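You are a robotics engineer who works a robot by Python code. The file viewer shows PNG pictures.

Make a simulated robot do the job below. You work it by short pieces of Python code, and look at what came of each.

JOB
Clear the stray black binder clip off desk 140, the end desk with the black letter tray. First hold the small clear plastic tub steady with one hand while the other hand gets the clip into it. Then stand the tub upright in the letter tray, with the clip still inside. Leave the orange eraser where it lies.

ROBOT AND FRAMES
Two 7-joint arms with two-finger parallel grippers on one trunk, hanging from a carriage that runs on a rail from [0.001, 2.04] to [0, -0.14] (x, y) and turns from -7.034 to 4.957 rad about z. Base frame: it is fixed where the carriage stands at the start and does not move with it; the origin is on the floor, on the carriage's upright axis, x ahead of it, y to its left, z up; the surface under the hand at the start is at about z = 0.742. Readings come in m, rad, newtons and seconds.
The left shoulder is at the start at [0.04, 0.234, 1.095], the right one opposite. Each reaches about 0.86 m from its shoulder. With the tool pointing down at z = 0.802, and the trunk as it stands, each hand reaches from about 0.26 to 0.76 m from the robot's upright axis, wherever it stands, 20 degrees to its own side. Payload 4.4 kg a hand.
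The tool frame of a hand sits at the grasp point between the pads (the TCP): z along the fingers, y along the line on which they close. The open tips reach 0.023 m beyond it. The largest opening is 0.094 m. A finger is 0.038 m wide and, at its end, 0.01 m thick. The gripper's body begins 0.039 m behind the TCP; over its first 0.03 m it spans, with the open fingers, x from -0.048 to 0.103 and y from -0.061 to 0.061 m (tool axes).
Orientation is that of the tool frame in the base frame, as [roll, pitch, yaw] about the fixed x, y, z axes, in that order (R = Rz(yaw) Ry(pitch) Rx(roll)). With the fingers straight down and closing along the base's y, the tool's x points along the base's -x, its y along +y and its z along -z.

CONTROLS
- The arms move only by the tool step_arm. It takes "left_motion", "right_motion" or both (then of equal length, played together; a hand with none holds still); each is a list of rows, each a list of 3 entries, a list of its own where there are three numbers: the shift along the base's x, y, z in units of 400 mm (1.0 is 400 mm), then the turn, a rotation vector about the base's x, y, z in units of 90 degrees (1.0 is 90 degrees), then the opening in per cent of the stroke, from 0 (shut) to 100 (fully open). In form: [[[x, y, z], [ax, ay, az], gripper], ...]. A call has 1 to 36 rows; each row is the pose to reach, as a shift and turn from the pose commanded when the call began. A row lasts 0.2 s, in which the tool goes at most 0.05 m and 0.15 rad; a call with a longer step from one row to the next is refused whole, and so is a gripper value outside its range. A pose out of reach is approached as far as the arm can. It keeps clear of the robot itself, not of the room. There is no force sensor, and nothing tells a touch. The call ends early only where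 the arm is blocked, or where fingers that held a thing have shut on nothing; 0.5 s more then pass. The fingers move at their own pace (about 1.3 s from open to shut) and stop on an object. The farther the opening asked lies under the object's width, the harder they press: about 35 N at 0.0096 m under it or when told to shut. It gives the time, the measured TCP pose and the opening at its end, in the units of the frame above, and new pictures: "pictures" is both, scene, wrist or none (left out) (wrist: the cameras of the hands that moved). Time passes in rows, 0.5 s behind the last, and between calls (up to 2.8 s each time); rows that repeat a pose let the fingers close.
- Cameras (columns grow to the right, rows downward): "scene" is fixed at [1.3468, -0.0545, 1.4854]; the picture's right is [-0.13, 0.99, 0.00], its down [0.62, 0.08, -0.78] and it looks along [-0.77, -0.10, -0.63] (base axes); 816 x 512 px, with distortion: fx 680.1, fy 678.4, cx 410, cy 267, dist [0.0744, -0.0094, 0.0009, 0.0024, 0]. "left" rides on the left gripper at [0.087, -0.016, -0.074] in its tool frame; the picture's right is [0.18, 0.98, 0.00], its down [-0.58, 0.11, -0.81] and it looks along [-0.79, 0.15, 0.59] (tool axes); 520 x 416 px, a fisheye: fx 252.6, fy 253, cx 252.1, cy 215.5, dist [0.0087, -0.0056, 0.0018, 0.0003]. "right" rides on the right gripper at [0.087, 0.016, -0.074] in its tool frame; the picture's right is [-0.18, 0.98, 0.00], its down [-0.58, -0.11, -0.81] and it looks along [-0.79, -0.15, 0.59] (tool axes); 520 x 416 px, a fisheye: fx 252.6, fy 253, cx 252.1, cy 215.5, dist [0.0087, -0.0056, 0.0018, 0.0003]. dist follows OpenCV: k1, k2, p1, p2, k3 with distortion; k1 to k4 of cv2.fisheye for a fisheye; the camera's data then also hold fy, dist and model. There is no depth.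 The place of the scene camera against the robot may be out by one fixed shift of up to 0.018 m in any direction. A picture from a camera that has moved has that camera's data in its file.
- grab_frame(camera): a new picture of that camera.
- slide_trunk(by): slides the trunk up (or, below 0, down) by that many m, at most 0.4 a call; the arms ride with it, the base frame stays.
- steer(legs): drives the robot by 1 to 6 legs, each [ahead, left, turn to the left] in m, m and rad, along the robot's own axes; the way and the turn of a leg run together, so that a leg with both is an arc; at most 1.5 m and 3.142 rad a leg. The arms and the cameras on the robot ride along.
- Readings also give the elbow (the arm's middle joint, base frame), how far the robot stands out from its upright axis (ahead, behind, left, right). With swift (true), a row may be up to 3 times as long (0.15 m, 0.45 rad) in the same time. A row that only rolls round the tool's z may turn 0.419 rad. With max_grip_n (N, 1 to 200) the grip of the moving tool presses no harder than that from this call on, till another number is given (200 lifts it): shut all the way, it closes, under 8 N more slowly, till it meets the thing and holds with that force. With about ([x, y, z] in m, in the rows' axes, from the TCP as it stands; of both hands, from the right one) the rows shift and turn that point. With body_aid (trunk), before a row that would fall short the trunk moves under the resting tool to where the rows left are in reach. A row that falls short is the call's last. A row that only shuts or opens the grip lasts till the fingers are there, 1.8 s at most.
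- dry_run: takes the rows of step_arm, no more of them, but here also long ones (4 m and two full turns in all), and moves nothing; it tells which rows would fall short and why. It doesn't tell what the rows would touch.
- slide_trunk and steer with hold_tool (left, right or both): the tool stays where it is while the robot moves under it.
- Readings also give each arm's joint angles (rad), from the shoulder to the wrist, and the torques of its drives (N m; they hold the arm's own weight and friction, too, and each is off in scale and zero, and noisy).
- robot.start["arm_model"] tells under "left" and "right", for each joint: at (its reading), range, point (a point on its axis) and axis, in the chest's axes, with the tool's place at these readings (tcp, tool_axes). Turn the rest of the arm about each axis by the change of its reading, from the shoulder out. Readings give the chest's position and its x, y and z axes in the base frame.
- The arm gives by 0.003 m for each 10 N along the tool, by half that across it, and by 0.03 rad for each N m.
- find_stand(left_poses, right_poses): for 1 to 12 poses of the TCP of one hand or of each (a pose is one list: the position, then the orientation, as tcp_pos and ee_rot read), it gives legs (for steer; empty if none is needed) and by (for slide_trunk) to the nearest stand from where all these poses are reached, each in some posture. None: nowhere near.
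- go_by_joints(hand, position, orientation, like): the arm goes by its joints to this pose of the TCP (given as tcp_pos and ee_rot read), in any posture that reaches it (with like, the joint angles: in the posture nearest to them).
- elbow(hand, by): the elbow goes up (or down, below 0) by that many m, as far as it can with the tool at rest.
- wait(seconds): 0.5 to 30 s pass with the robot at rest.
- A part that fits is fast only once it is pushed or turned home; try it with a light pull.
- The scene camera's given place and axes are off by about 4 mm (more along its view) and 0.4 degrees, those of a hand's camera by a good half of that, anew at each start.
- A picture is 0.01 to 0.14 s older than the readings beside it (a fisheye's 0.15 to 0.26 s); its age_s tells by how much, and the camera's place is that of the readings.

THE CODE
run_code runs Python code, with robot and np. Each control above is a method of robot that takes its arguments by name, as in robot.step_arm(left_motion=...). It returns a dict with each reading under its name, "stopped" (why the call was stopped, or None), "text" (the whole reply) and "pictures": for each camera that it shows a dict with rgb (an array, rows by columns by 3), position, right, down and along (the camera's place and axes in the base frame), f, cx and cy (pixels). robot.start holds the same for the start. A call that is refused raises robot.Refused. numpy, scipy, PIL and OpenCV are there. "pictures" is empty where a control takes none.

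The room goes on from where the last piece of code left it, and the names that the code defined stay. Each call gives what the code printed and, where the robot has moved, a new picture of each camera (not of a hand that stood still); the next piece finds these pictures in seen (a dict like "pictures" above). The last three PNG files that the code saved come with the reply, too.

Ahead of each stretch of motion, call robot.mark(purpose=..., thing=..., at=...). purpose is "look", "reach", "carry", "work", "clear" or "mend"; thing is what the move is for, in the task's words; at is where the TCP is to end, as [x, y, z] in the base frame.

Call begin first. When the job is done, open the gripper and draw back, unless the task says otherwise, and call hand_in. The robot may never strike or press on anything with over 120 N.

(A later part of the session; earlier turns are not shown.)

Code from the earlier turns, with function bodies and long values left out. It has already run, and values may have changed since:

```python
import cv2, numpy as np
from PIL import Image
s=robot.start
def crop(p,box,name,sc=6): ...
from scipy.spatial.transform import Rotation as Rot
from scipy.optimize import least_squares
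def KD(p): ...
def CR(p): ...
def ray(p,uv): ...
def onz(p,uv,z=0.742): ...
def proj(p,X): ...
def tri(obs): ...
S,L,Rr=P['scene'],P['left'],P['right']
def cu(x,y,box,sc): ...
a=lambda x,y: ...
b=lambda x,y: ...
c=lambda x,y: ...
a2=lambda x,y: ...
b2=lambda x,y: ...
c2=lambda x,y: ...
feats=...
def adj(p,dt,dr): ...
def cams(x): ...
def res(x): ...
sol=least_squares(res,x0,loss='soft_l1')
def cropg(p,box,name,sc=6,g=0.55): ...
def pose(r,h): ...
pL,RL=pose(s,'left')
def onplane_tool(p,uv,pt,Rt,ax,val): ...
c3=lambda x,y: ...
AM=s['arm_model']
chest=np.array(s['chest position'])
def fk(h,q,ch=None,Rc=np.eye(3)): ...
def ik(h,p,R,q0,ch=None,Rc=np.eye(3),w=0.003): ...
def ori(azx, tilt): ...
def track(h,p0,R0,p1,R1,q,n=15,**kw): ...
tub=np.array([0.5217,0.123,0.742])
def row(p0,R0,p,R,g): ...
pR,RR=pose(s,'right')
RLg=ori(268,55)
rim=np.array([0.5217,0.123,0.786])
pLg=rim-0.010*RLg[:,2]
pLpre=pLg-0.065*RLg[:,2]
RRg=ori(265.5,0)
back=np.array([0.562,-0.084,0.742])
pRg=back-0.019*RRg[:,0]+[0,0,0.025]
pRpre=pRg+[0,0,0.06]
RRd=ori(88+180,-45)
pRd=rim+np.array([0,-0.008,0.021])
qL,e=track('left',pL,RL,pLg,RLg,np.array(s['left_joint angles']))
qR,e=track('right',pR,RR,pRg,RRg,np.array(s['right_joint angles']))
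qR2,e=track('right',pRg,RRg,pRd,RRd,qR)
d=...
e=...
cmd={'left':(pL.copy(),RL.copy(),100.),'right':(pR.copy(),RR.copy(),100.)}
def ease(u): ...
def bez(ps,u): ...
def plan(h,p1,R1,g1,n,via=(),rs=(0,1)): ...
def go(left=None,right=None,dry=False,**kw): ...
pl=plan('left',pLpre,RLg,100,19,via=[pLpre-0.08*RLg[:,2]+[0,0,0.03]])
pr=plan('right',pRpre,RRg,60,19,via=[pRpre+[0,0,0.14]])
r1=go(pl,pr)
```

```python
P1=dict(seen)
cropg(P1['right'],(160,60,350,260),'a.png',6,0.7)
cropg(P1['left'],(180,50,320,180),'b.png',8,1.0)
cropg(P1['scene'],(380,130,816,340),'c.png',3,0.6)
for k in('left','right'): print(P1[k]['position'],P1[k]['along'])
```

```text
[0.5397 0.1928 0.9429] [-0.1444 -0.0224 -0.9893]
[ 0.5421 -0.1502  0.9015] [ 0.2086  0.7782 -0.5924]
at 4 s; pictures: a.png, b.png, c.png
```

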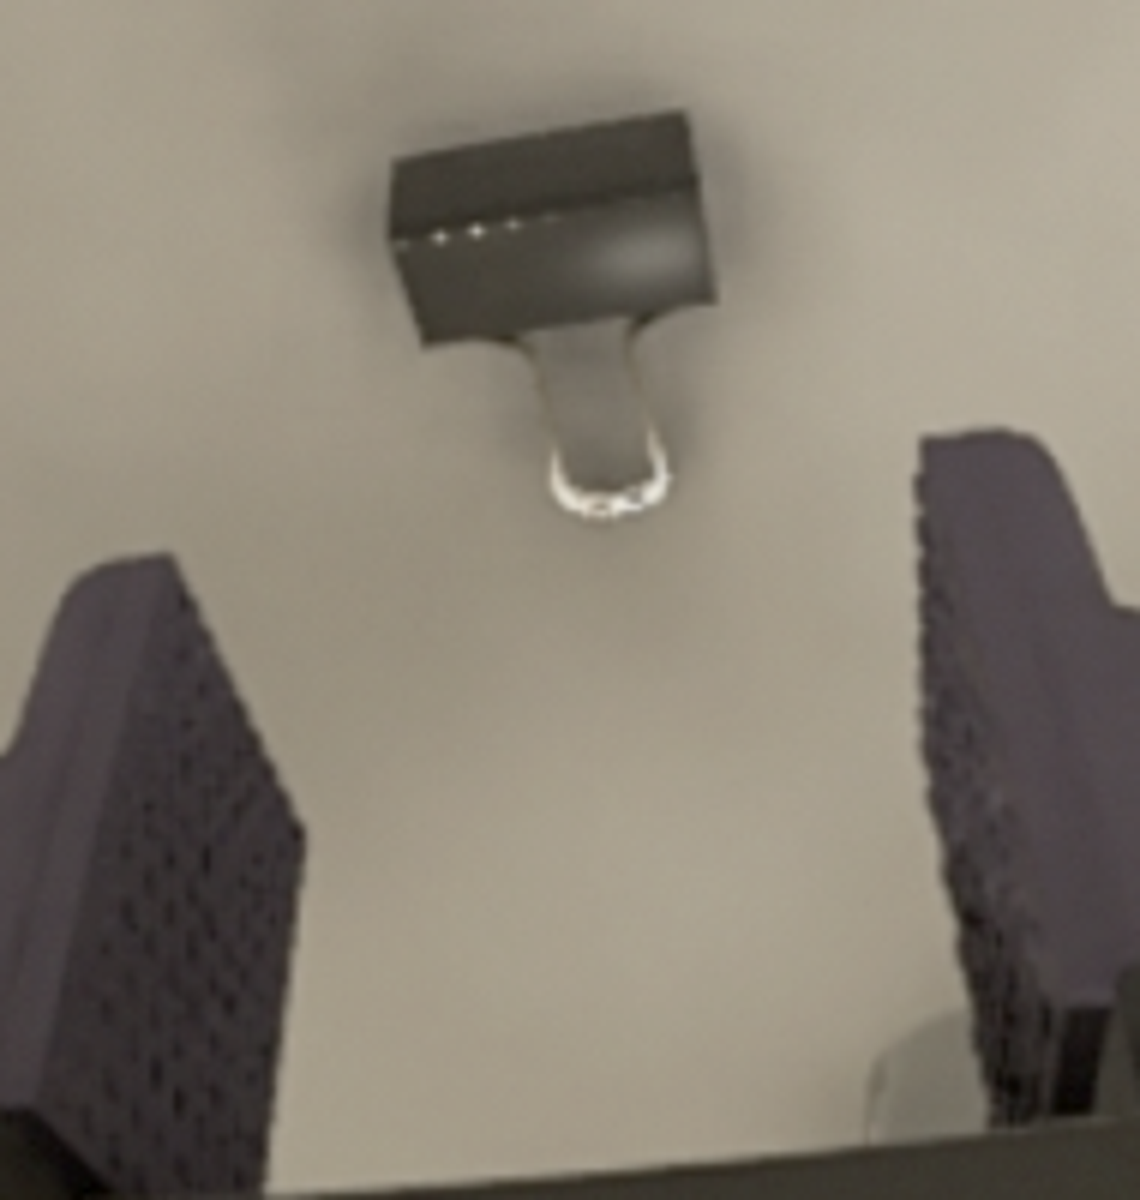

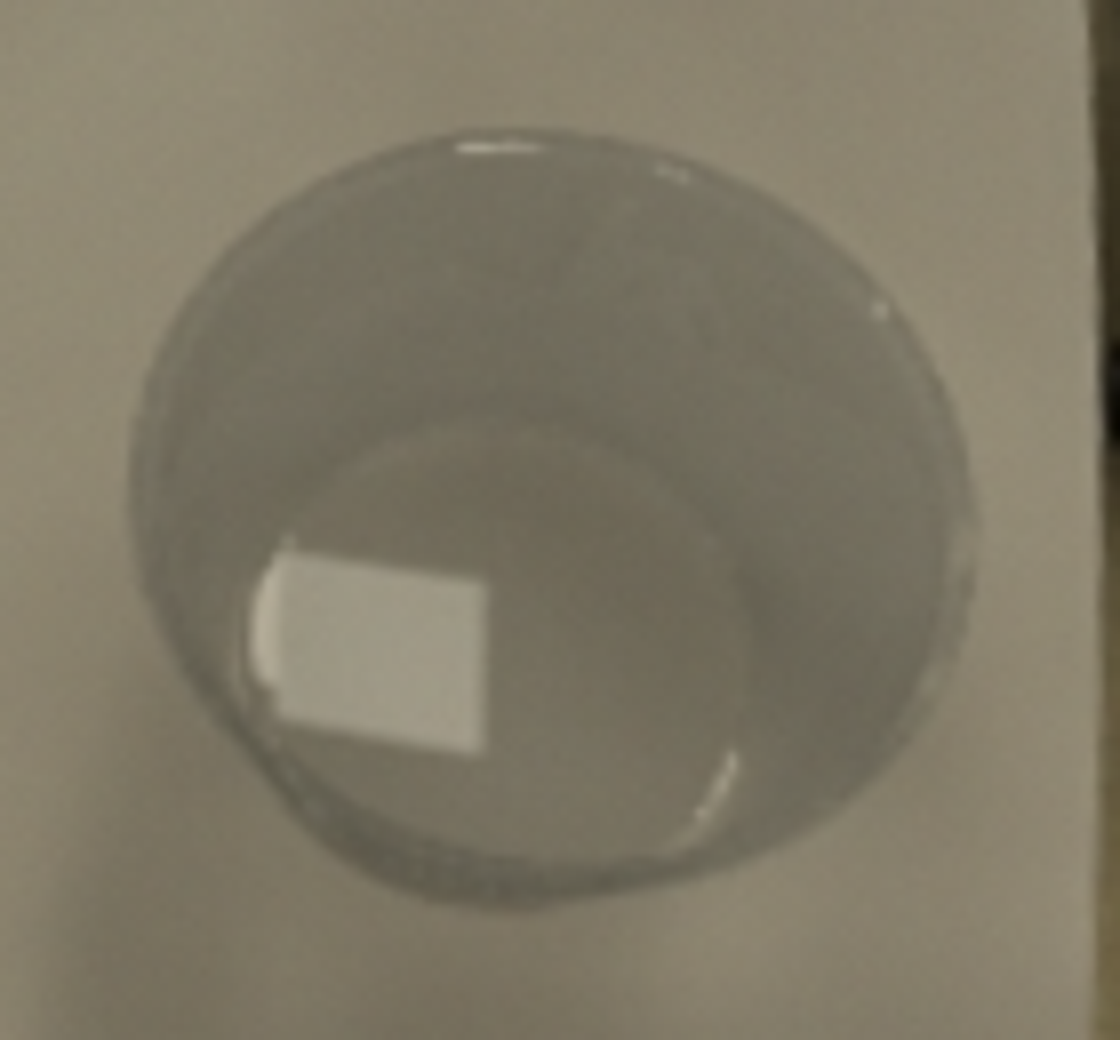

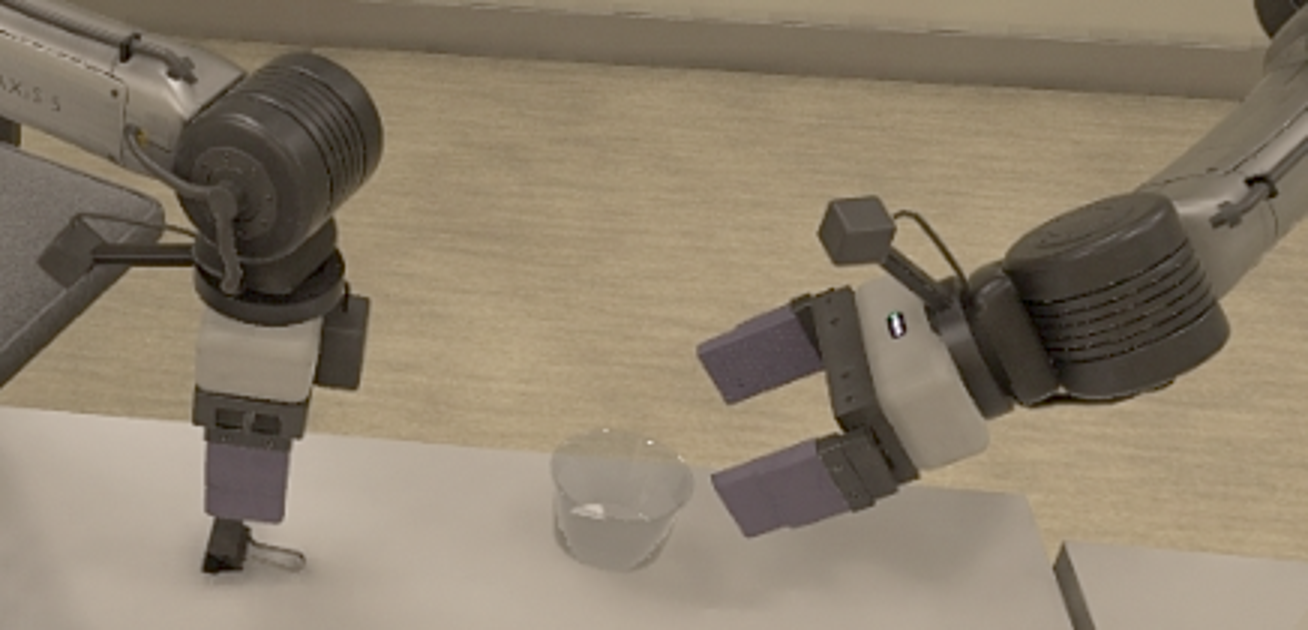

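```python
a4=lambda x,y:cu(x,y,(160,60),6); b4=lambda x,y:cu(x,y,(180,50),8); c4=lambda x,y:cu(x,y,(380,130),3)
views={'S':(S,None,None),'L':(L,'left',s),'R':(Rr,'right',s),'L1':(P1['left'],'left',r1),'R1':(P1['right'],'right',r1)}
F={k:list(v) for k,v in feats.items() if k not in('tubb','tubt')}
F['htip'].append(('R1',a4(612,515))); F['ctop1'].append(('R1',a4(697,182))); F['ctop2'].append(('R1',a4(388,240)))
F['cbot2'].append(('R1',a4(393,159))); F['cbot1']=[('R',c(243,50)),('R1',a4(687,110))]
F['m1']=[('R',c(400,72)),('R1',a4(718,300))]; F['m2']=[('R',c(380,287)),('R1',a4(424,349))]
tips=[('L1','left',r1,c3(296,70),(1,-1)),('L1','left',r1,c3(312,228),(-1,-1)),('L1','left',r1,c3(873,156),(1,1)),('L1','left',r1,c3(793,292),(-1,1)),
('R1','right',r1,a4(172,552),(1,-1)),('R1','right',r1,a4(307,828),(-1,-1)),('R1','right',r1,a4(921,437),(1,1)),
('S','left',r1,c4(699,352),(1,1)),('S','left',r1,c4(729,404),(-1,1)),('S','left',r1,c4(712,474),(1,-1))]
rimobs=[('L1',b4(*q)) for q in [(128,490),(150,375),(230,250),(350,165),(520,127),(700,160),(850,255),(945,390),(979,540),(945,680),(850,800),(145,595),(200,695)]]+[('S',a(*q)) for q in [(800,180),(1088,213),(910,106),(975,292),(840,128),(1060,165)]]+[('L',b(*q)) for q in [(610,150),(750,290),(650,245),(860,240),(660,50)]]
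botobs=[('L1',b4(*q)) for q in [(500,912),(400,890),(320,840)]]+[('S',a(*q)) for q in [(940,393),(860,375),(815,335),(1010,365)]]
nm=list(F); vk=['L','R','L1','R1']
def camv(x,k):
    p,h,r=views[k]
    if h is None: return adj(p,x[0:3],x[3:6])
    o=6 if h=='left' else 12; Rt=pose(r,h)[1]; i=18+6*vk.index(k)
    return adj(p,Rt@x[o:o+3]+x[i:i+3]+np.cross(x[i+3:i+6],p['position']-pose(r,h)[0]),Rt@x[o+3:o+6]+x[i+3:i+6])
N=42
def res2(x):
    Cc={k:camv(x,k) for k in views}; r=[]; cx,cy,zr,rr,rb,zd,hw=x[N:N+7]
    for i,n in enumerate(nm):
        X=x[N+7+3*i:N+10+3*i]
        for k,uv in F[n]: r+=list((proj(Cc[k],X)[0]-uv)/0.7)
        if n in('cbot2','cbot1'): r.append((X[2]-zd-0.0005)/0.0007)
    for k,h,rd,uv,(sx,sy) in tips:
        pt,Rt=pose(rd,h); i=18+6*vk.index('L1' if h=='left' else 'R1'); v=Rt@np.array([sx*hw,sy*rd[h+'_gripper_width']/2,0.023])
        r+=list((proj(Cc[k],pt+v+x[i:i+3]+np.cross(x[i+3:i+6],v))[0]-uv)/1.0)
    for ob,z,ra in((rimobs,zr,rr),(botobs,zd+.001,rb)):
        for k,uv in ob:
            X=onz(Cc[k],uv,z); r.append((np.hypot(X[0]-cx,X[1]-cy)-ra)/(0.0005 if k=='L1' else 0.0012))
    r+=list(x[0:3]/0.011)+list(x[3:6]/0.005)+list(x[6:9]/0.002)+list(x[9:12]/0.004)+list(x[12:15]/0.002)+list(x[15:18]/0.004)
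    for i in range(4): r+=list(x[18+6*i:21+6*i]/0.0007)+list(x[21+6*i:24+6*i]/0.002)
    r+=[(zd-0.742)/0.004,(hw-0.0188)/0.0007]
    return np.array(r)
x0=np.r_[sol.x[:6],np.zeros(36),0.5217,0.123,0.786,0.036,0.027,0.742,0.019,np.concatenate([tri([(views[k][0],uv) for k,uv in F[n]])[0] for n in nm])]
sol2=least_squares(res2,x0,loss='soft_l1',x_scale=0.002); X2=sol2.x
print(sol2.cost,len(sol2.fun)); print(X2[:N].reshape(-1,3)); print('cx,cy,zr,rr,rb,zd,hw',X2[N:N+7])
PT={n:X2[N+7+3*i:N+10+3*i] for i,n in enumerate(nm)}
for n in PT: print(n,PT[n])
```

```text
22.148241848620764 179
[[-0.0026  0.0084 -0.0158]
 [ 0.0021 -0.0028  0.0002]
 [-0.0032 -0.0004  0.001 ]
 [-0.0017  0.0013 -0.0001]
 [-0.0009 -0.0012  0.002 ]
 [ 0.0011  0.0007  0.0001]
 [-0.0001  0.     -0.0001]
 [ 0.0008  0.0004 -0.0001]
 [-0.0001  0.0001  0.0001]
 [-0.0002 -0.     -0.0001]
 [ 0.0001  0.0002  0.0002]
 [-0.0002  0.0002  0.    ]
 [ 0.0002 -0.0004 -0.0001]
 [-0.0003 -0.0001  0.0001]]
cx,cy,zr,rr,rb,zd,hw [0.5239 0.1213 0.7868 0.0353 0.0276 0.7433 0.0181]
htip [ 0.5671 -0.0334  0.7462]
ctop1 [ 0.5471 -0.0818  0.7581]
ctop2 [ 0.579  -0.0838  0.7582]
cbot2 [ 0.5788 -0.0864  0.7437]
eraser [0.748  0.1609 0.7474]
trayFLtop [ 0.7965 -0.1301  0.8081]
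trayFLtab [ 0.8111 -0.1531  0.8073]
trayFLbot [ 0.7978 -0.1346  0.7442]
trayFRtop [ 0.904  -0.3545  0.8063]
trayBRtop [ 0.6008 -0.4988  0.8071]
trayBRfloor [ 0.6038 -0.4905  0.7511]
mark [ 0.7361 -0.2693  0.7489]
cbot1 [ 0.5469 -0.084   0.7438]
m1 [ 0.5481 -0.0663  0.7555]
m2 [ 0.5796 -0.0698  0.758 ]
at 4 s; pictures: none, as the robot has not moved
```

```python
# tie the commanded poses to the fitted frame
for h,k in(('left','L1'),('right','R1')):
    i=18+6*vk.index(k); cmd[h]=(pose(r1,h)[0]+X2[i:i+3],cmd[h][1],cmd[h][2])
rim=np.array([0.5239,0.1213,0.7868]); pLg=rim-0.009*RLg[:,2]-[0,0,0.002]
RRg=ori(266,0); pRg=np.array([0.5629,-0.0852,0.7683])-0.0175*RRg[:,0]
pl=plan('left',pLg,RLg,90,7); pr=plan('right',pRg,RRg,50,7)
pl.append((pLg,RLg,0)); pr.append(pr[-1])
robot.mark(purpose='reach',thing='small clear plastic tub (left hand) and black binder clip (right hand)',at=list(map(float,pLg)))
r2=go(pl,pr,max_grip_n=5)
print(pLg,pRg)
```

```text
t: 7.3
left_tcp_pos: [0.5242, 0.1295, 0.7903]
left_ee_rot: [-3.139, -0.958, -1.61]
left_gripper_width: 0.0699
left_joint angles: [0.956, 0.761, -1.262, 1.602, 1.997, -0.89, 1.962]
left_joint torques: [16.89, 4.47, 13.1, 1.83, 0.58, 0.13, -0.05]
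left_elbow: [0.2815, 0.4692, 0.9365]
right_tcp_pos: [0.5636, -0.0693, 0.7689]
right_ee_rot: [3.138, -0.001, -1.64]
right_gripper_width: 0.047
right_joint angles: [1.243, 0.36, -1.536, 1.415, 1.281, -1.447, -0.433]
right_joint torques: [15.02, -0.99, 12.23, 2.18, 0.07, 0.11, -0.09]
right_elbow: [0.3846, -0.3374, 0.9777]
left joints allow a turn about the tool's z of: [5.061, -1.571]
right joints allow a turn about the tool's z of: [3.84, -2.618]
trunk travel left (down, up): [-0.232, 0.538]
robot x, y, heading: [0.0004, 0.0043, -0.002]
stands out: [0.616, 0.094, 0.551, 0.406]
chest position: [0.0002, -0.0002, 1.0948]
chest axes: [[1.0, 0.0, 0.0], [0.0, 1.0, 0.0], [0.0, 0.0, 1.0]]
[0.5242 0.1287 0.79  ] [ 0.5641 -0.0677  0.7683]
at 7 s; pictures: scene, right, left
```

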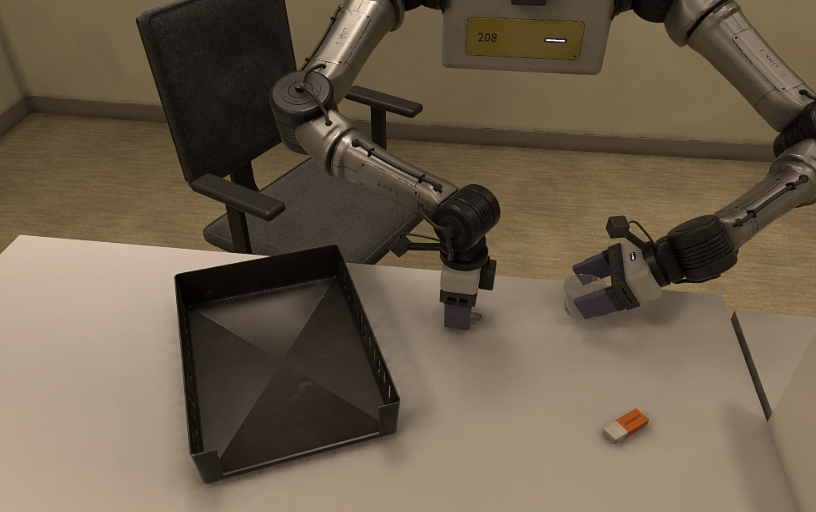

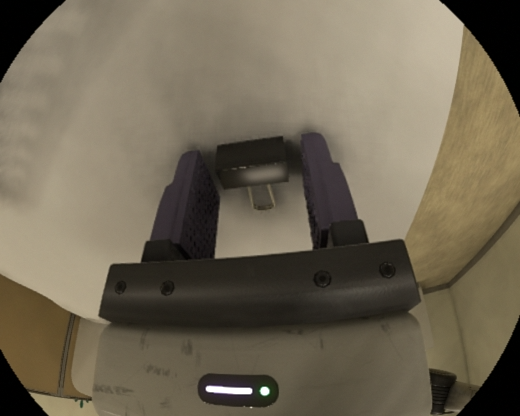

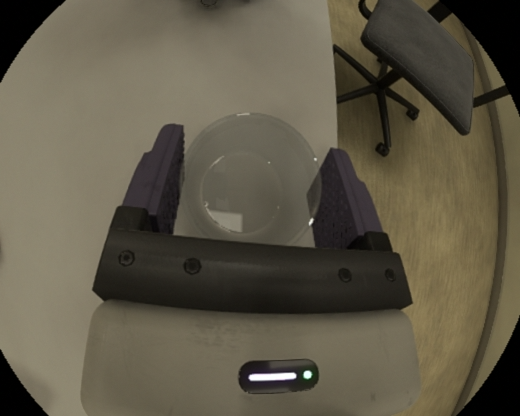

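```python
from scipy.spatial import cKDTree
def box(x,y,z,st=0.002):
    g=[np.linspace(min(a_),max(a_),max(2,int(abs(a_[1]-a_[0])/st)+1)) for a_ in(x,y,z)]
    G=np.stack(np.meshgrid(*g,indexing='ij'),-1); m=np.ones(G.shape[:3],bool); m[1:-1,1:-1,1:-1]=False; return G[m]
def hand(h,w,clip=False):
    sg=-1 if h=='left' else 1; d={}
    d['fing']=np.vstack([np.vstack([box((-.019,.019),(q*w/2,q*(w/2+.01)),(0,.023)),box((-.02,.02),(q*w/2,q*(w/2+.014)),(-.039,0.002))]) for q in(1,-1)])
    d['body']=np.vstack([box((-.028,.028),(-.052,.052),(-.095,-.039),.004),box((-.048,-.028),(-.018,.018),(-.10,-.05),.004),box((-.05,.05),(-.05,.05),(-.21,-.11),.006)])
    d['cam']=box((.075,.116),(sg*.018-.016,sg*.018+.016),(-.1,-.06),.003)
    if clip: d['clip']=np.vstack([box((-.008,.017),(-.016,.016),(.01,.0255)),box((-.036,-.008),(-.007,.007),(.019,.0255))])
    return d
HL=hand('left',0.07); HR=hand('right',0.037,True)
pL2,RL2=pose(r2,'left')
TL={k:cKDTree(v@RL2.T+pL2) for k,v in HL.items()}
th=np.linspace(0,2*np.pi,200)
TL['tub']=cKDTree(np.vstack([np.c_[rim[0]+r_*np.cos(th),rim[1]+r_*np.sin(th),z_+0*th] for r_,z_ in [(0.0353,.7868)]+list(zip(np.linspace(.0335,.0265,30),np.linspace(.7868,.744,30)))]))
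def clear(p,R):
    o={}
    for a_,v in HR.items():
        W=v@R.T+p
        for b_,t in TL.items():
            dd=t.query(W,distance_upper_bound=0.03)[0].min()
            if dd<0.03:o[a_+'-'+b_]=round(dd*1000,1)
    return o
for tl in(35,40,45):
    for off in[(-0.004,0.022),(-0.007,0.022),(-0.004,0.018),(0,0.020)]:
        R_=ori(268,-tl); u=-ori(268,0)[:,0]; print(tl,off,clear(rim+u*off[0]+[0,0,off[1]],R_))
```

```text
35 (-0.004, 0.022) {'fing-fing': np.float64(2.5), 'fing-body': np.float64(18.3), 'fing-tub': np.float64(2.6), 'body-cam': np.float64(11.2), 'clip-fing': np.float64(19.0), 'clip-body': np.float64(2.6), 'clip-tub': np.float64(11.5)}
35 (-0.007, 0.022) {'fing-fing': np.float64(3.0), 'fing-body': np.float64(20.8), 'fing-tub': np.float64(1.4), 'body-cam': np.float64(13.6), 'clip-fing': np.float64(19.0), 'clip-body': np.float64(5.0), 'clip-tub': np.float64(12.1)}
35 (-0.004, 0.018) {'fing-fing': np.float64(2.5), 'fing-body': np.float64(20.6), 'fing-tub': np.float64(1.4), 'body-cam': np.float64(13.5), 'clip-fing': np.float64(19.0), 'clip-body': np.float64(4.8), 'clip-tub': np.float64(10.2)}
35 (0, 0.02) {'fing-fing': np.float64(2.5), 'fing-body': np.float64(16.2), 'fing-tub': np.float64(2.5), 'body-cam': np.float64(9.0), 'clip-fing': np.float64(19.0), 'clip-body': np.float64(1.2), 'clip-tub': np.float64(7.9)}
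40 (-0.004, 0.022) {'fing-fing': np.float64(2.5), 'fing-body': np.float64(17.5), 'fing-tub': np.float64(3.1), 'body-cam': np.float64(15.8), 'clip-fing': np.float64(19.0), 'clip-body': np.float64(1.0), 'clip-tub': np.float64(11.8)}
40 (-0.007, 0.022) {'fing-fing': np.float64(2.8), 'fing-body': np.float64(19.9), 'fing-tub': np.float64(2.0), 'body-cam': np.float64(18.2), 'clip-fing': np.float64(19.0), 'clip-body': np.float64(3.1), 'clip-tub': np.float64(13.0)}
40 (-0.004, 0.018) {'fing-fing': np.float64(2.5), 'fing-body': np.float64(19.8), 'fing-tub': np.float64(1.8), 'body-cam': np.float64(18.2), 'clip-fing': np.float64(19.0), 'clip-body': np.float64(2.8), 'clip-tub': np.float64(9.7)}
40 (0, 0.02) {'fing-fing': np.float64(2.5), 'fing-body': np.float64(15.3), 'fing-tub': np.float64(2.4), 'body-cam': np.float64(14.0), 'clip-fing': np.float64(19.0), 'clip-body': np.float64(1.0), 'clip-tub': np.float64(8.1)}
45 (-0.004, 0.022) {'fing-fing': np.float64(2.5), 'fing-body': np.float64(15.7), 'fing-tub': np.float64(3.5), 'body-cam': np.float64(20.7), 'clip-fing': np.float64(19.0), 'clip-body': np.float64(1.3), 'clip-tub': np.float64(12.3)}
45 (-0.007, 0.022) {'fing-fing': np.float64(2.5), 'fing-body': np.float64(18.1), 'fing-tub': np.float64(2.5), 'body-cam': np.float64(23.1), 'clip-fing': np.float64(19.0), 'clip-body': np.float64(1.6), 'clip-tub': np.float64(13.8)}
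45 (-0.004, 0.018) {'fing-fing': np.float64(2.5), 'fing-body': np.float64(18.0), 'fing-tub': np.float64(2.2), 'body-cam': np.float64(23.0), 'clip-fing': np.float64(19.0), 'clip-body': np.float64(1.2), 'clip-tub': np.float64(9.9)}
45 (0, 0.02) {'fing-fing': np.float64(2.5), 'fing-body': np.float64(13.6), 'fing-tub': np.float64(2.3), 'body-cam': np.float64(18.5), 'clip-fing': np.float64(19.0), 'clip-body': np.float64(1.5), 'clip-tub': np.float64(8.7)}
at 7 s; pictures: none, as the robot has not moved
```

```python
P2=dict(seen)
def hc(p,r,h):
    o=6 if h=='left' else 12; Rt=pose(r,h)[1]; return adj(p,Rt@X2[o:o+3],Rt@X2[o+3:o+6])
CL=hc(P2['left'],r2,'left'); CRr=hc(P2['right'],r2,'right'); CS=adj(P2['scene'],X2[0:3],X2[3:6])
pR2,RR2=pose(r2,'right')
print('rail edge',[onplane_tool(CL,c3(*q),pL2,RL2,2,-0.039) for q in[(150,383),(600,427),(1018,460)]])
print('finger outer',[onplane_tool(camv(X2,'L'),c3(*q),pL,RL,0,0.018) for q in[(296,70),(238,78),(198,148),(172,158),(100,305),(88,310),(55,385)]])
def overlay(p,pts,boxx,name,sc=5,g=0.6):
    im=(255*(np.asarray(p['rgb'])/255.)**g).astype(np.uint8)[boxx[1]:boxx[3],boxx[0]:boxx[2]]
    im=cv2.resize(im,None,fx=sc,fy=sc,interpolation=cv2.INTER_CUBIC)
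    for u,v in proj(p,pts): cv2.circle(im,(int((u-boxx[0]+.5)*sc),int((v-boxx[1]+.5)*sc)),1,(255,0,0),-1)
    Image.fromarray(im).save(name)
def edges(x,y,z):
    o=[];t=np.linspace(0,1,12)[:,None]
    cs=[np.array([a_,b_,c_]) for a_ in x for b_ in y for c_ in z]
    for i,p_ in enumerate(cs):
        for q_ in cs[i+1:]:
            if (p_!=q_).sum()==1:o.append(p_+(q_-p_)*t)
    return np.vstack(o)
def circ(c_,r_): return np.c_[c_[0]+r_*np.cos(th[::3]),c_[1]+r_*np.sin(th[::3]),c_[2]+0*th[::3]]
overlay(CL,np.vstack([circ(rim,.0353),circ([rim[0],rim[1],.744],.0276)]),(140,90,380,270),'a.png',5,.8)
overlay(CRr,np.array([PT[k] for k in('htip','ctop1','ctop2','cbot1','cbot2')]),(160,110,350,250),'b.png',6)
E=lambda sg:np.vstack([edges((.075,.116),(sg*.018-.016,sg*.018+.016),(-.1,-.06)),edges((-.048,-.028),(-.018,.018),(-.10,-.05)),edges((-.028,.028),(-.052,.052),(-.095,-.039))])
overlay(CS,np.vstack([E(-1)@RL2.T+pL2,E(1)@RR2.T+pR2]),(380,180,700,340),'c.png',4)
for k in('htip','ctop1','ctop2','cbot1','cbot2'): print(k,RR2.T@(PT[k]-pR2))
```

```text
rail edge [array([ 0.0258, -0.047 , -0.039 ]), array([ 0.0271, -0.0037, -0.039 ]), array([ 0.0267,  0.0465, -0.039 ])]
finger outer [array([ 0.018 , -0.0474,  0.0237]), array([ 0.018 , -0.0559,  0.0206]), array([ 0.018 , -0.0562,  0.0037]), array([ 0.018 , -0.0593,  0.0013]), array([ 0.018 , -0.0594, -0.0244]), array([ 0.018 , -0.0606, -0.0252]), array([ 0.018 , -0.0608, -0.0356])]
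htip [-0.036  -0.0011  0.0227]
ctop1 [0.0136 0.0155 0.0109]
ctop2 [ 0.0134 -0.0164  0.0107]
cbot1 [0.0158 0.0155 0.0252]
cbot2 [ 0.016  -0.0164  0.0252]
at 7 s; pictures: a.png, b.png, c.png
```

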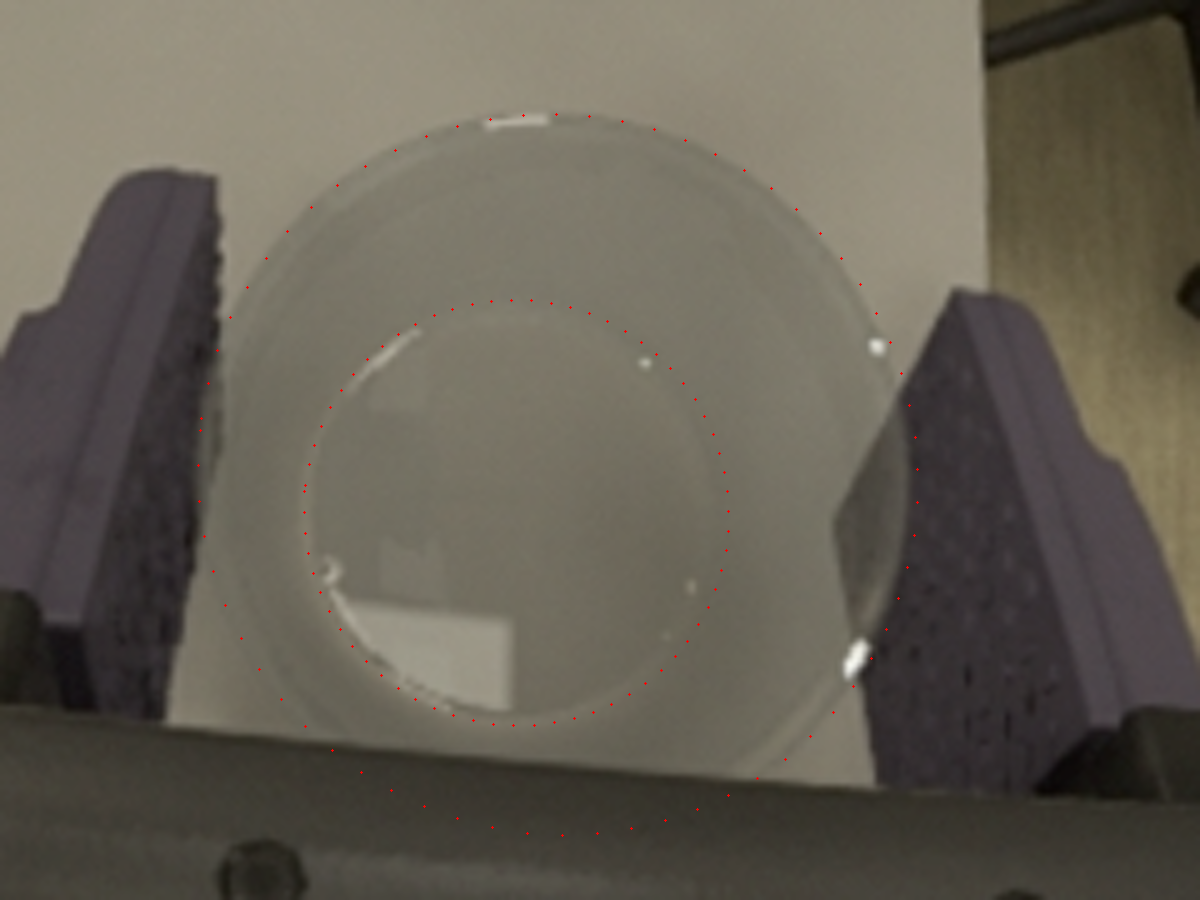

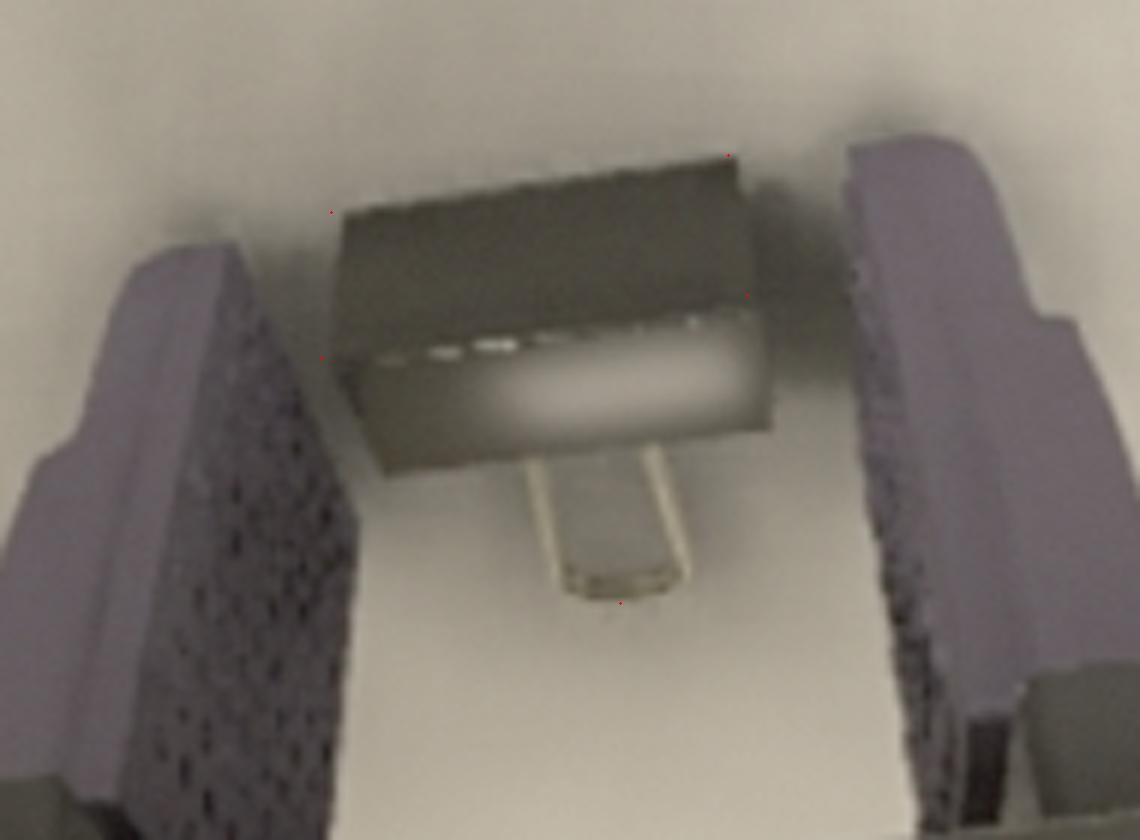

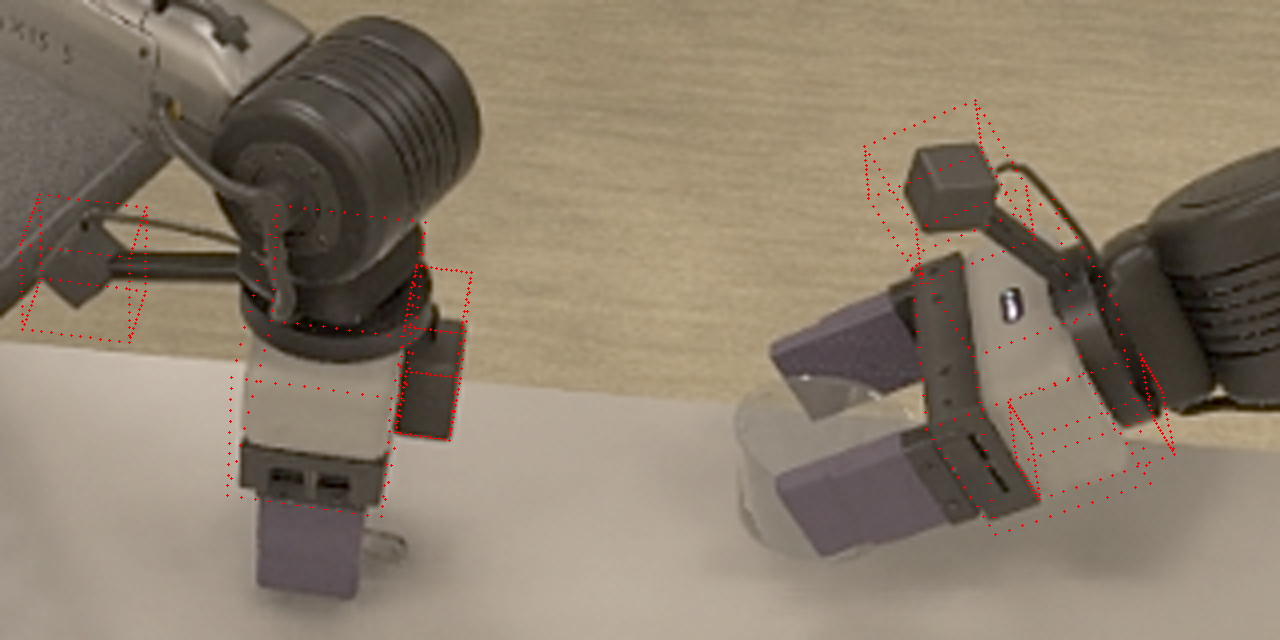

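```python
def hand(h,w,clip=False):
    sg=-1 if h=='left' else 1; d={}
    d['fing']=np.vstack([np.vstack([box((-.019,.019),(q*w/2,q*(w/2+.0095)),(0,.023)),box((-.02,.02),(q*w/2,q*(w/2+.0125)),(-.042,0.002))]) for q in(1,-1)])
    d['body']=np.vstack([box((-.027,.027),(-.052,.052),(-.095,-.040),.003),box((-.048,-.028),(-.018,.018),(-.088,-.05),.004),box((-.045,.045),(-.045,.045),(-.21,-.11),.006)])
    d['cam']=box((.080,.110),(sg*.018-.014,sg*.018+.014),(-.095,-.065),.003)
    if clip: d['clip']=np.vstack([box((-.008,.016),(-.016,.016),(.01,.0255)),box((-.036,-.008),(-.007,.007),(.019,.0255))])
    return d
HL=hand('left',0.07); HR=hand('right',0.037,True)
for k,v in HL.items(): TL[k]=cKDTree(v@RL2.T+pL2)
u=-ori(268,0)[:,0]
for tl in(25,30,35):
    for off in[(-0.003,0.023),(-0.005,0.025),(-0.012,0.034),(-0.022,0.046)]:
        print(tl,off,{k:float(v) for k,v in clear(rim+u*off[0]+[0,0,off[1]],ori(268,-tl)).items()})
```

```text
25 (-0.003, 0.023) {'fing-fing': 4.0, 'fing-body': 16.5, 'fing-tub': 2.6, 'body-cam': 0.5, 'clip-fing': 19.0, 'clip-body': 5.9, 'clip-tub': 10.4}
25 (-0.005, 0.025) {'fing-fing': 4.1, 'fing-body': 17.5, 'fing-tub': 2.1, 'body-cam': 1.0, 'clip-fing': 19.0, 'clip-body': 6.3, 'clip-tub': 13.1}
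25 (-0.012, 0.034) {'fing-fing': 7.0, 'fing-body': 20.0, 'fing-tub': 5.2, 'body-cam': 2.1, 'clip-fing': 19.0, 'clip-body': 6.9, 'clip-tub': 11.8}
25 (-0.022, 0.046) {'fing-fing': 9.3, 'fing-body': 25.0, 'fing-tub': 17.1, 'body-cam': 6.3, 'clip-fing': 19.8, 'clip-body': 8.2, 'clip-tub': 16.4}
30 (-0.003, 0.023) {'fing-fing': 4.0, 'fing-body': 17.4, 'fing-tub': 3.1, 'body-cam': 7.4, 'clip-fing': 19.0, 'clip-body': 3.8, 'clip-tub': 11.5}
30 (-0.005, 0.025) {'fing-fing': 4.3, 'fing-body': 18.1, 'fing-tub': 2.8, 'body-cam': 7.9, 'clip-fing': 19.0, 'clip-body': 4.3, 'clip-tub': 13.7}
30 (-0.012, 0.034) {'fing-fing': 7.0, 'fing-body': 20.1, 'fing-tub': 4.7, 'body-cam': 9.2, 'clip-fing': 19.0, 'clip-body': 4.9, 'clip-tub': 13.4}
30 (-0.022, 0.046) {'fing-fing': 10.2, 'fing-body': 23.3, 'fing-tub': 16.6, 'body-cam': 11.9, 'clip-fing': 19.9, 'clip-body': 6.3, 'clip-tub': 16.8}
35 (-0.003, 0.023) {'fing-fing': 4.0, 'fing-body': 17.9, 'fing-tub': 3.7, 'body-cam': 14.8, 'clip-fing': 19.0, 'clip-body': 2.0, 'clip-tub': 11.4}
35 (-0.005, 0.025) {'fing-fing': 5.0, 'fing-body': 18.4, 'fing-tub': 3.5, 'body-cam': 15.3, 'clip-fing': 19.0, 'clip-body': 2.5, 'clip-tub': 13.8}
35 (-0.012, 0.034) {'fing-fing': 7.0, 'fing-body': 20.0, 'fing-tub': 4.7, 'body-cam': 15.9, 'clip-fing': 19.0, 'clip-body': 3.0, 'clip-tub': 14.8}
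35 (-0.022, 0.046) {'fing-fing': 11.4, 'fing-body': 21.4, 'fing-tub': 16.3, 'body-cam': 17.1, 'clip-fing': 20.1, 'clip-body': 4.3, 'clip-tub': 17.6}
at 7 s; pictures: none, as the robot has not moved
```

```python
pRg2=pRg-0.004*RRg[:,0]
robot.mark(purpose='reach',thing='black binder clip',at=list(map(float,pRg2)))
r3=go(right=[(pRg2,RRg,45),(pRg2,RRg,0)],max_grip_n=10)
if 0.027<r3['right_gripper_width']<0.036:
    RRd=ori(268,-35); pRp=rim+u*-0.03+[0,0,0.047]; pRd=rim+u*-0.004+[0,0,0.023]
    pr=plan('right',pRp,RRd,0,13,via=[pRg2+[0,0,0.06],pRp-u*0.05+[0,0,0.025]],rs=(0.15,0.85))
    print([min(list(clear(p_,R_).values())+[99]) for p_,R_,_ in pr],go(right=pr,dry=True))
    robot.mark(purpose='carry',thing='black binder clip',at=list(map(float,pRd)))
    r4=go(right=pr,pictures='both')
    P4=r4['pictures']; Image.fromarray(robot.grab_frame(camera='left')['pictures']['left']['rgb']).resize((1040,832)).save('a.png')
```

```text
t: 9.0
left_tcp_pos: [0.5242, 0.1295, 0.7903]
left_ee_rot: [-3.139, -0.958, -1.61]
left_gripper_width: 0.0699
left_joint angles: [0.956, 0.761, -1.262, 1.602, 1.997, -0.89, 1.962]
left_joint torques: [16.96, 3.6, 13.22, 1.72, 0.55, 0.19, 0.0]
left_elbow: [0.2815, 0.4692, 0.9365]
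right_tcp_pos: [0.5637, -0.0649, 0.7681]
right_ee_rot: [3.138, -0.001, -1.64]
right_gripper_width: 0.0315
right_joint angles: [1.243, 0.349, -1.536, 1.407, 1.281, -1.449, -0.429]
right_joint torques: [15.2, -1.42, 11.93, 2.37, 0.15, 0.18, -0.11]
right_elbow: [0.3847, -0.3298, 0.9787]
right joints allow a turn about the tool's z of: [3.84, -2.618]
trunk travel left (down, up): [-0.232, 0.538]
robot x, y, heading: [0.0004, 0.0043, -0.002]
stands out: [0.617, 0.094, 0.551, 0.403]
chest position: [0.0002, -0.0002, 1.0948]
chest axes: [[1.0, 0.0, 0.0], [0.0, 1.0, 0.0], [0.0, 0.0, 1.0]]
[99, 99, 99, 99, 99, 99, 99, 99, 99, np.float64(29.3), np.float64(21.3), np.float64(13.9), np.float64(11.4)] every row is in reach
t: 11.4
left_tcp_pos: [0.5238, 0.1276, 0.7914]
left_ee_rot: [-3.139, -0.958, -1.61]
left_gripper_width: 0.0699
left_joint angles: [0.958, 0.763, -1.262, 1.604, 1.997, -0.892, 1.965]
left_joint torques: [17.66, 3.48, 12.38, 2.64, 0.44, 0.11, 0.08]
left_elbow: [0.2815, 0.4692, 0.9365]
right_tcp_pos: [0.5256, 0.0477, 0.8403]
right_ee_rot: [-3.14, 0.528, -1.61]
right_gripper_width: 0.0161
right_joint angles: [1.178, 0.328, -1.349, 1.593, 1.379, -1.162, -0.354]
right_joint torques: [13.99, -1.81, 12.23, 3.35, 0.38, 0.6, -0.08]
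right_elbow: [0.3803, -0.3259, 0.9603]
right joints allow a turn about the tool's z of: [3.84, -2.618]
trunk travel left (down, up): [-0.232, 0.538]
robot x, y, heading: [0.0004, 0.0043, -0.002]
stands out: [0.585, 0.094, 0.55, 0.398]
chest position: [0.0002, 0.0004, 1.0944]
chest axes: [[1.0, 0.0, 0.0], [0.0, 1.0, -0.0003], [0.0, 0.0003, 1.0]]
stopped in row 10 (right hand): the held thing left the tool; the commanded pose is now the measured one
at 12 s; pictures: scene, right, a.png
```

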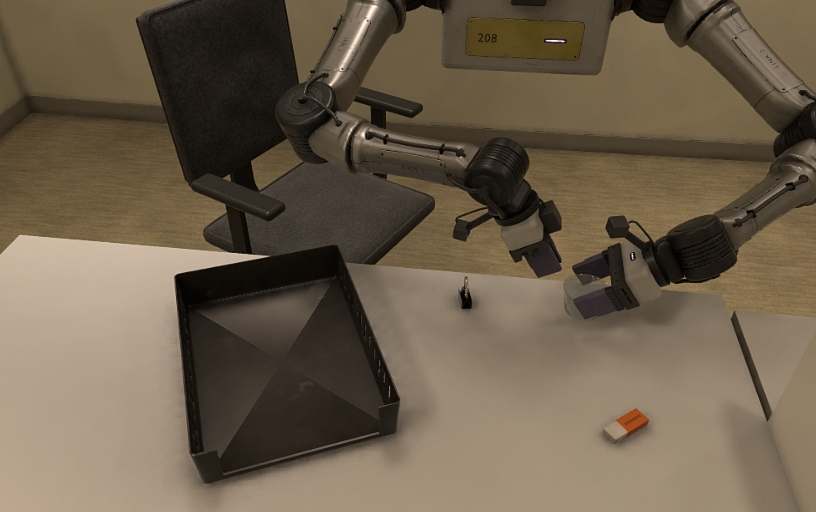

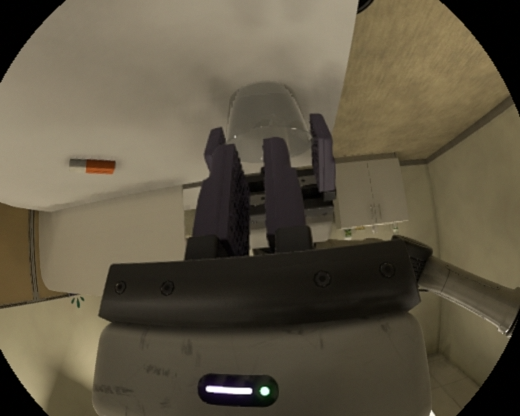

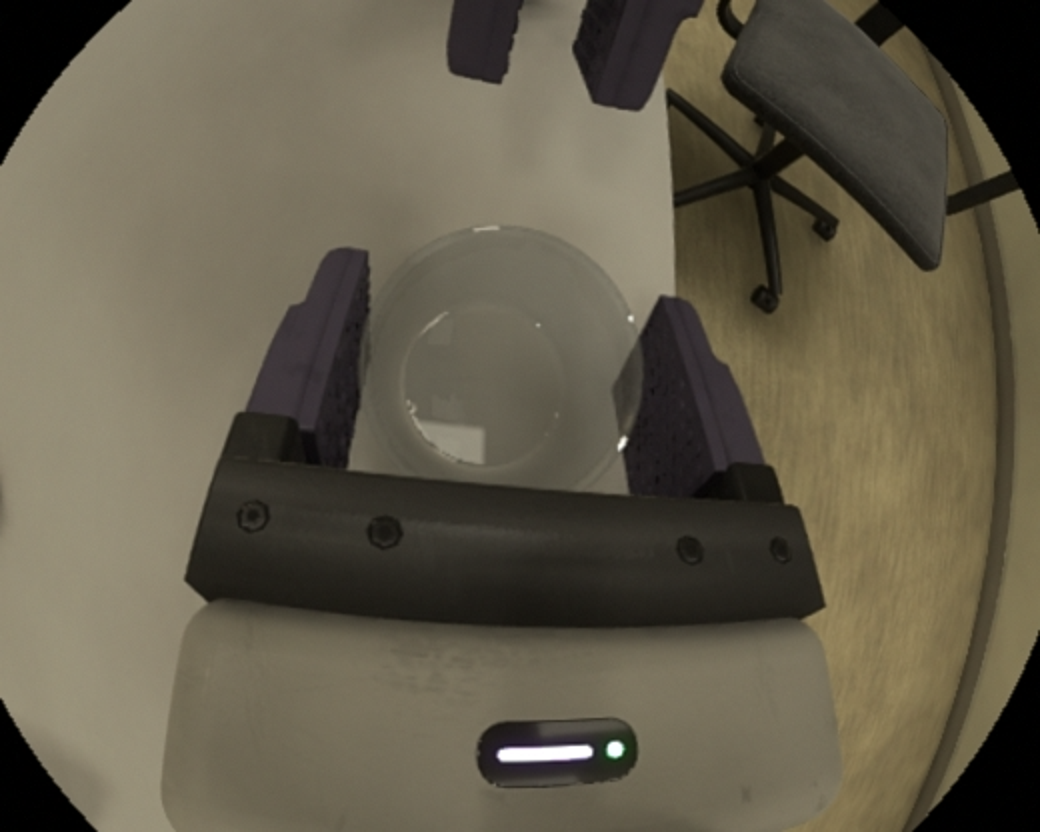

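```python
fr=[robot.grab_frame(camera='scene') for _ in range(6)]
print(fr[-1]['text'])
Sx=dict(fr[-1]['pictures']['scene']); Sx['rgb']=np.mean([f['pictures']['scene']['rgb'] for f in fr],0)
CS=adj(Sx,X2[0:3],X2[3:6])
cropg(Sx,(440,265,490,320),'a.png',18,0.55)
g=robot.grab_frame(camera='right'); cropg(g['pictures']['right'],(100,0,420,260),'b.png',3)
```

```text
taken
at 12 s; pictures: a.png, b.png
```

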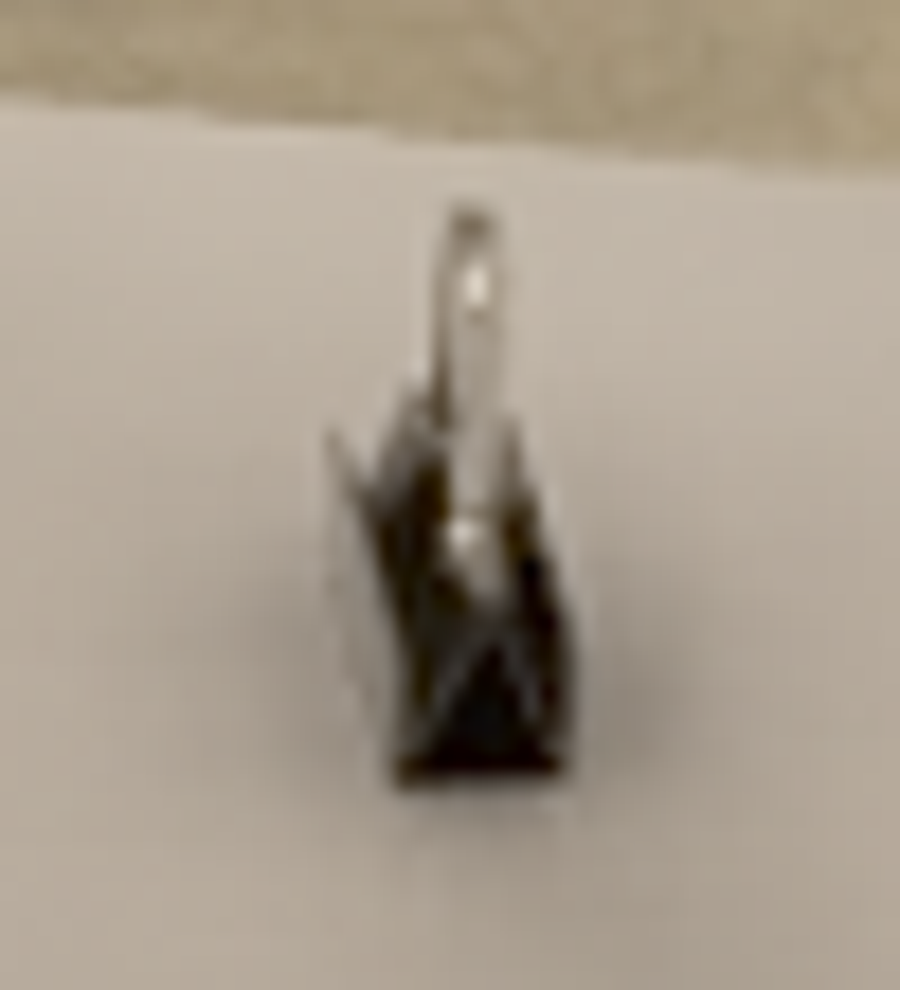

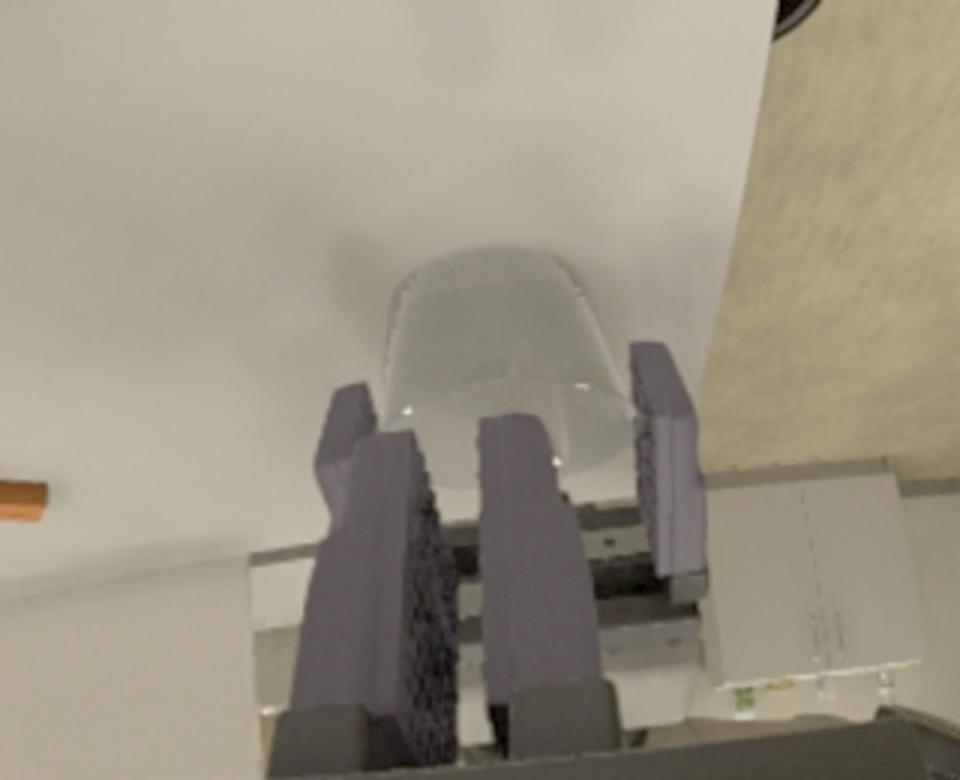

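```python
a5=lambda x,y:cu(x,y,(440,265),18)
fl=onz(CS,a5(392,785),0.7435); frr=onz(CS,a5(570,778),0.7435); print(fl,frr,np.linalg.norm(fl-frr))
print('handle top',onz(CS,a5(473,208),0.795))
for z in(0.757,0.760,0.763): print(z,'ears',onz(CS,a5(328,425),z),onz(CS,a5(513,418),z))
print('mouth',onz(CS,a5(415,385),0.767),onz(CS,a5(492,610),0.767))
print('check old', onz(CS,a(104,393),0.7435),PT['cbot2'])
```

```text
[ 0.5484 -0.0661  0.7435] [ 0.5455 -0.0508  0.7435] 0.015645831857293586
handle top [ 0.5306 -0.0629  0.795 ]
0.757 ears [ 0.5166 -0.0747  0.757 ] [ 0.5135 -0.0585  0.757 ]
0.76 ears [ 0.5201 -0.0746  0.76  ] [ 0.517  -0.0584  0.76  ]
0.763 ears [ 0.5236 -0.0744  0.763 ] [ 0.5205 -0.0584  0.763 ]
mouth [ 0.5219 -0.0671  0.767 ] [ 0.5508 -0.0585  0.767 ]
check old [ 0.5786 -0.0862  0.7435] [ 0.5788 -0.0864  0.7437]
at 12 s; pictures: none, as the robot has not moved
```

```python
cmd['right']=(*pose(r4,'right'),25.)
cc=np.array([0.5313,-0.0624,0.7433]); RRg=ori(283.5,0); pRpre=cc+[0,0,0.087]
pr=plan('right',pRpre,RRg,60,9,via=[pRpre+[0,0.01,0.025]])
robot.mark(purpose='mend',thing='black binder clip',at=list(map(float,cc+[0,0,0.025])))
r5=go(right=pr,pictures='wrist')
CR5=hc(robot.grab_frame(camera='right')['pictures']['right'],r5,'right')
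Rc_=RRg
overlay(CR5,np.vstack([edges((-.0075,.0075),(-.016,.016),(-.016,0))@Rc_.T+cc,[cc+[0,0,.052]]]),(160,70,350,260),'a.png',6)
```

```text
t: 14.4
left_tcp_pos: [0.5237, 0.128, 0.7914]
left_ee_rot: [-3.139, -0.958, -1.61]
left_gripper_width: 0.0699
left_joint angles: [0.958, 0.763, -1.262, 1.604, 1.997, -0.892, 1.965]
left_joint torques: [17.46, 3.74, 13.14, 1.77, 0.62, 0.13, 0.03]
left_elbow: [0.2815, 0.4692, 0.9365]
right_tcp_pos: [0.5304, -0.0612, 0.8305]
right_ee_rot: [3.14, -0.001, -1.331]
right_gripper_width: 0.0554
right_joint angles: [1.328, 0.407, -1.518, 1.613, 1.346, -1.536, -0.606]
right_joint torques: [14.71, -1.02, 12.34, 2.36, 0.05, 0.13, -0.09]
right_elbow: [0.3837, -0.3556, 1.0114]
right joints allow a turn about the tool's z of: [3.84, -2.269]
trunk travel left (down, up): [-0.232, 0.538]
robot x, y, heading: [0.0004, 0.0043, -0.002]
stands out: [0.585, 0.094, 0.551, 0.421]
chest position: [0.0002, 0.0008, 1.0944]
chest axes: [[1.0, 0.0, 0.0], [0.0, 1.0, 0.0], [0.0, 0.0, 1.0]]
at 14 s; pictures: scene, right, a.png
```

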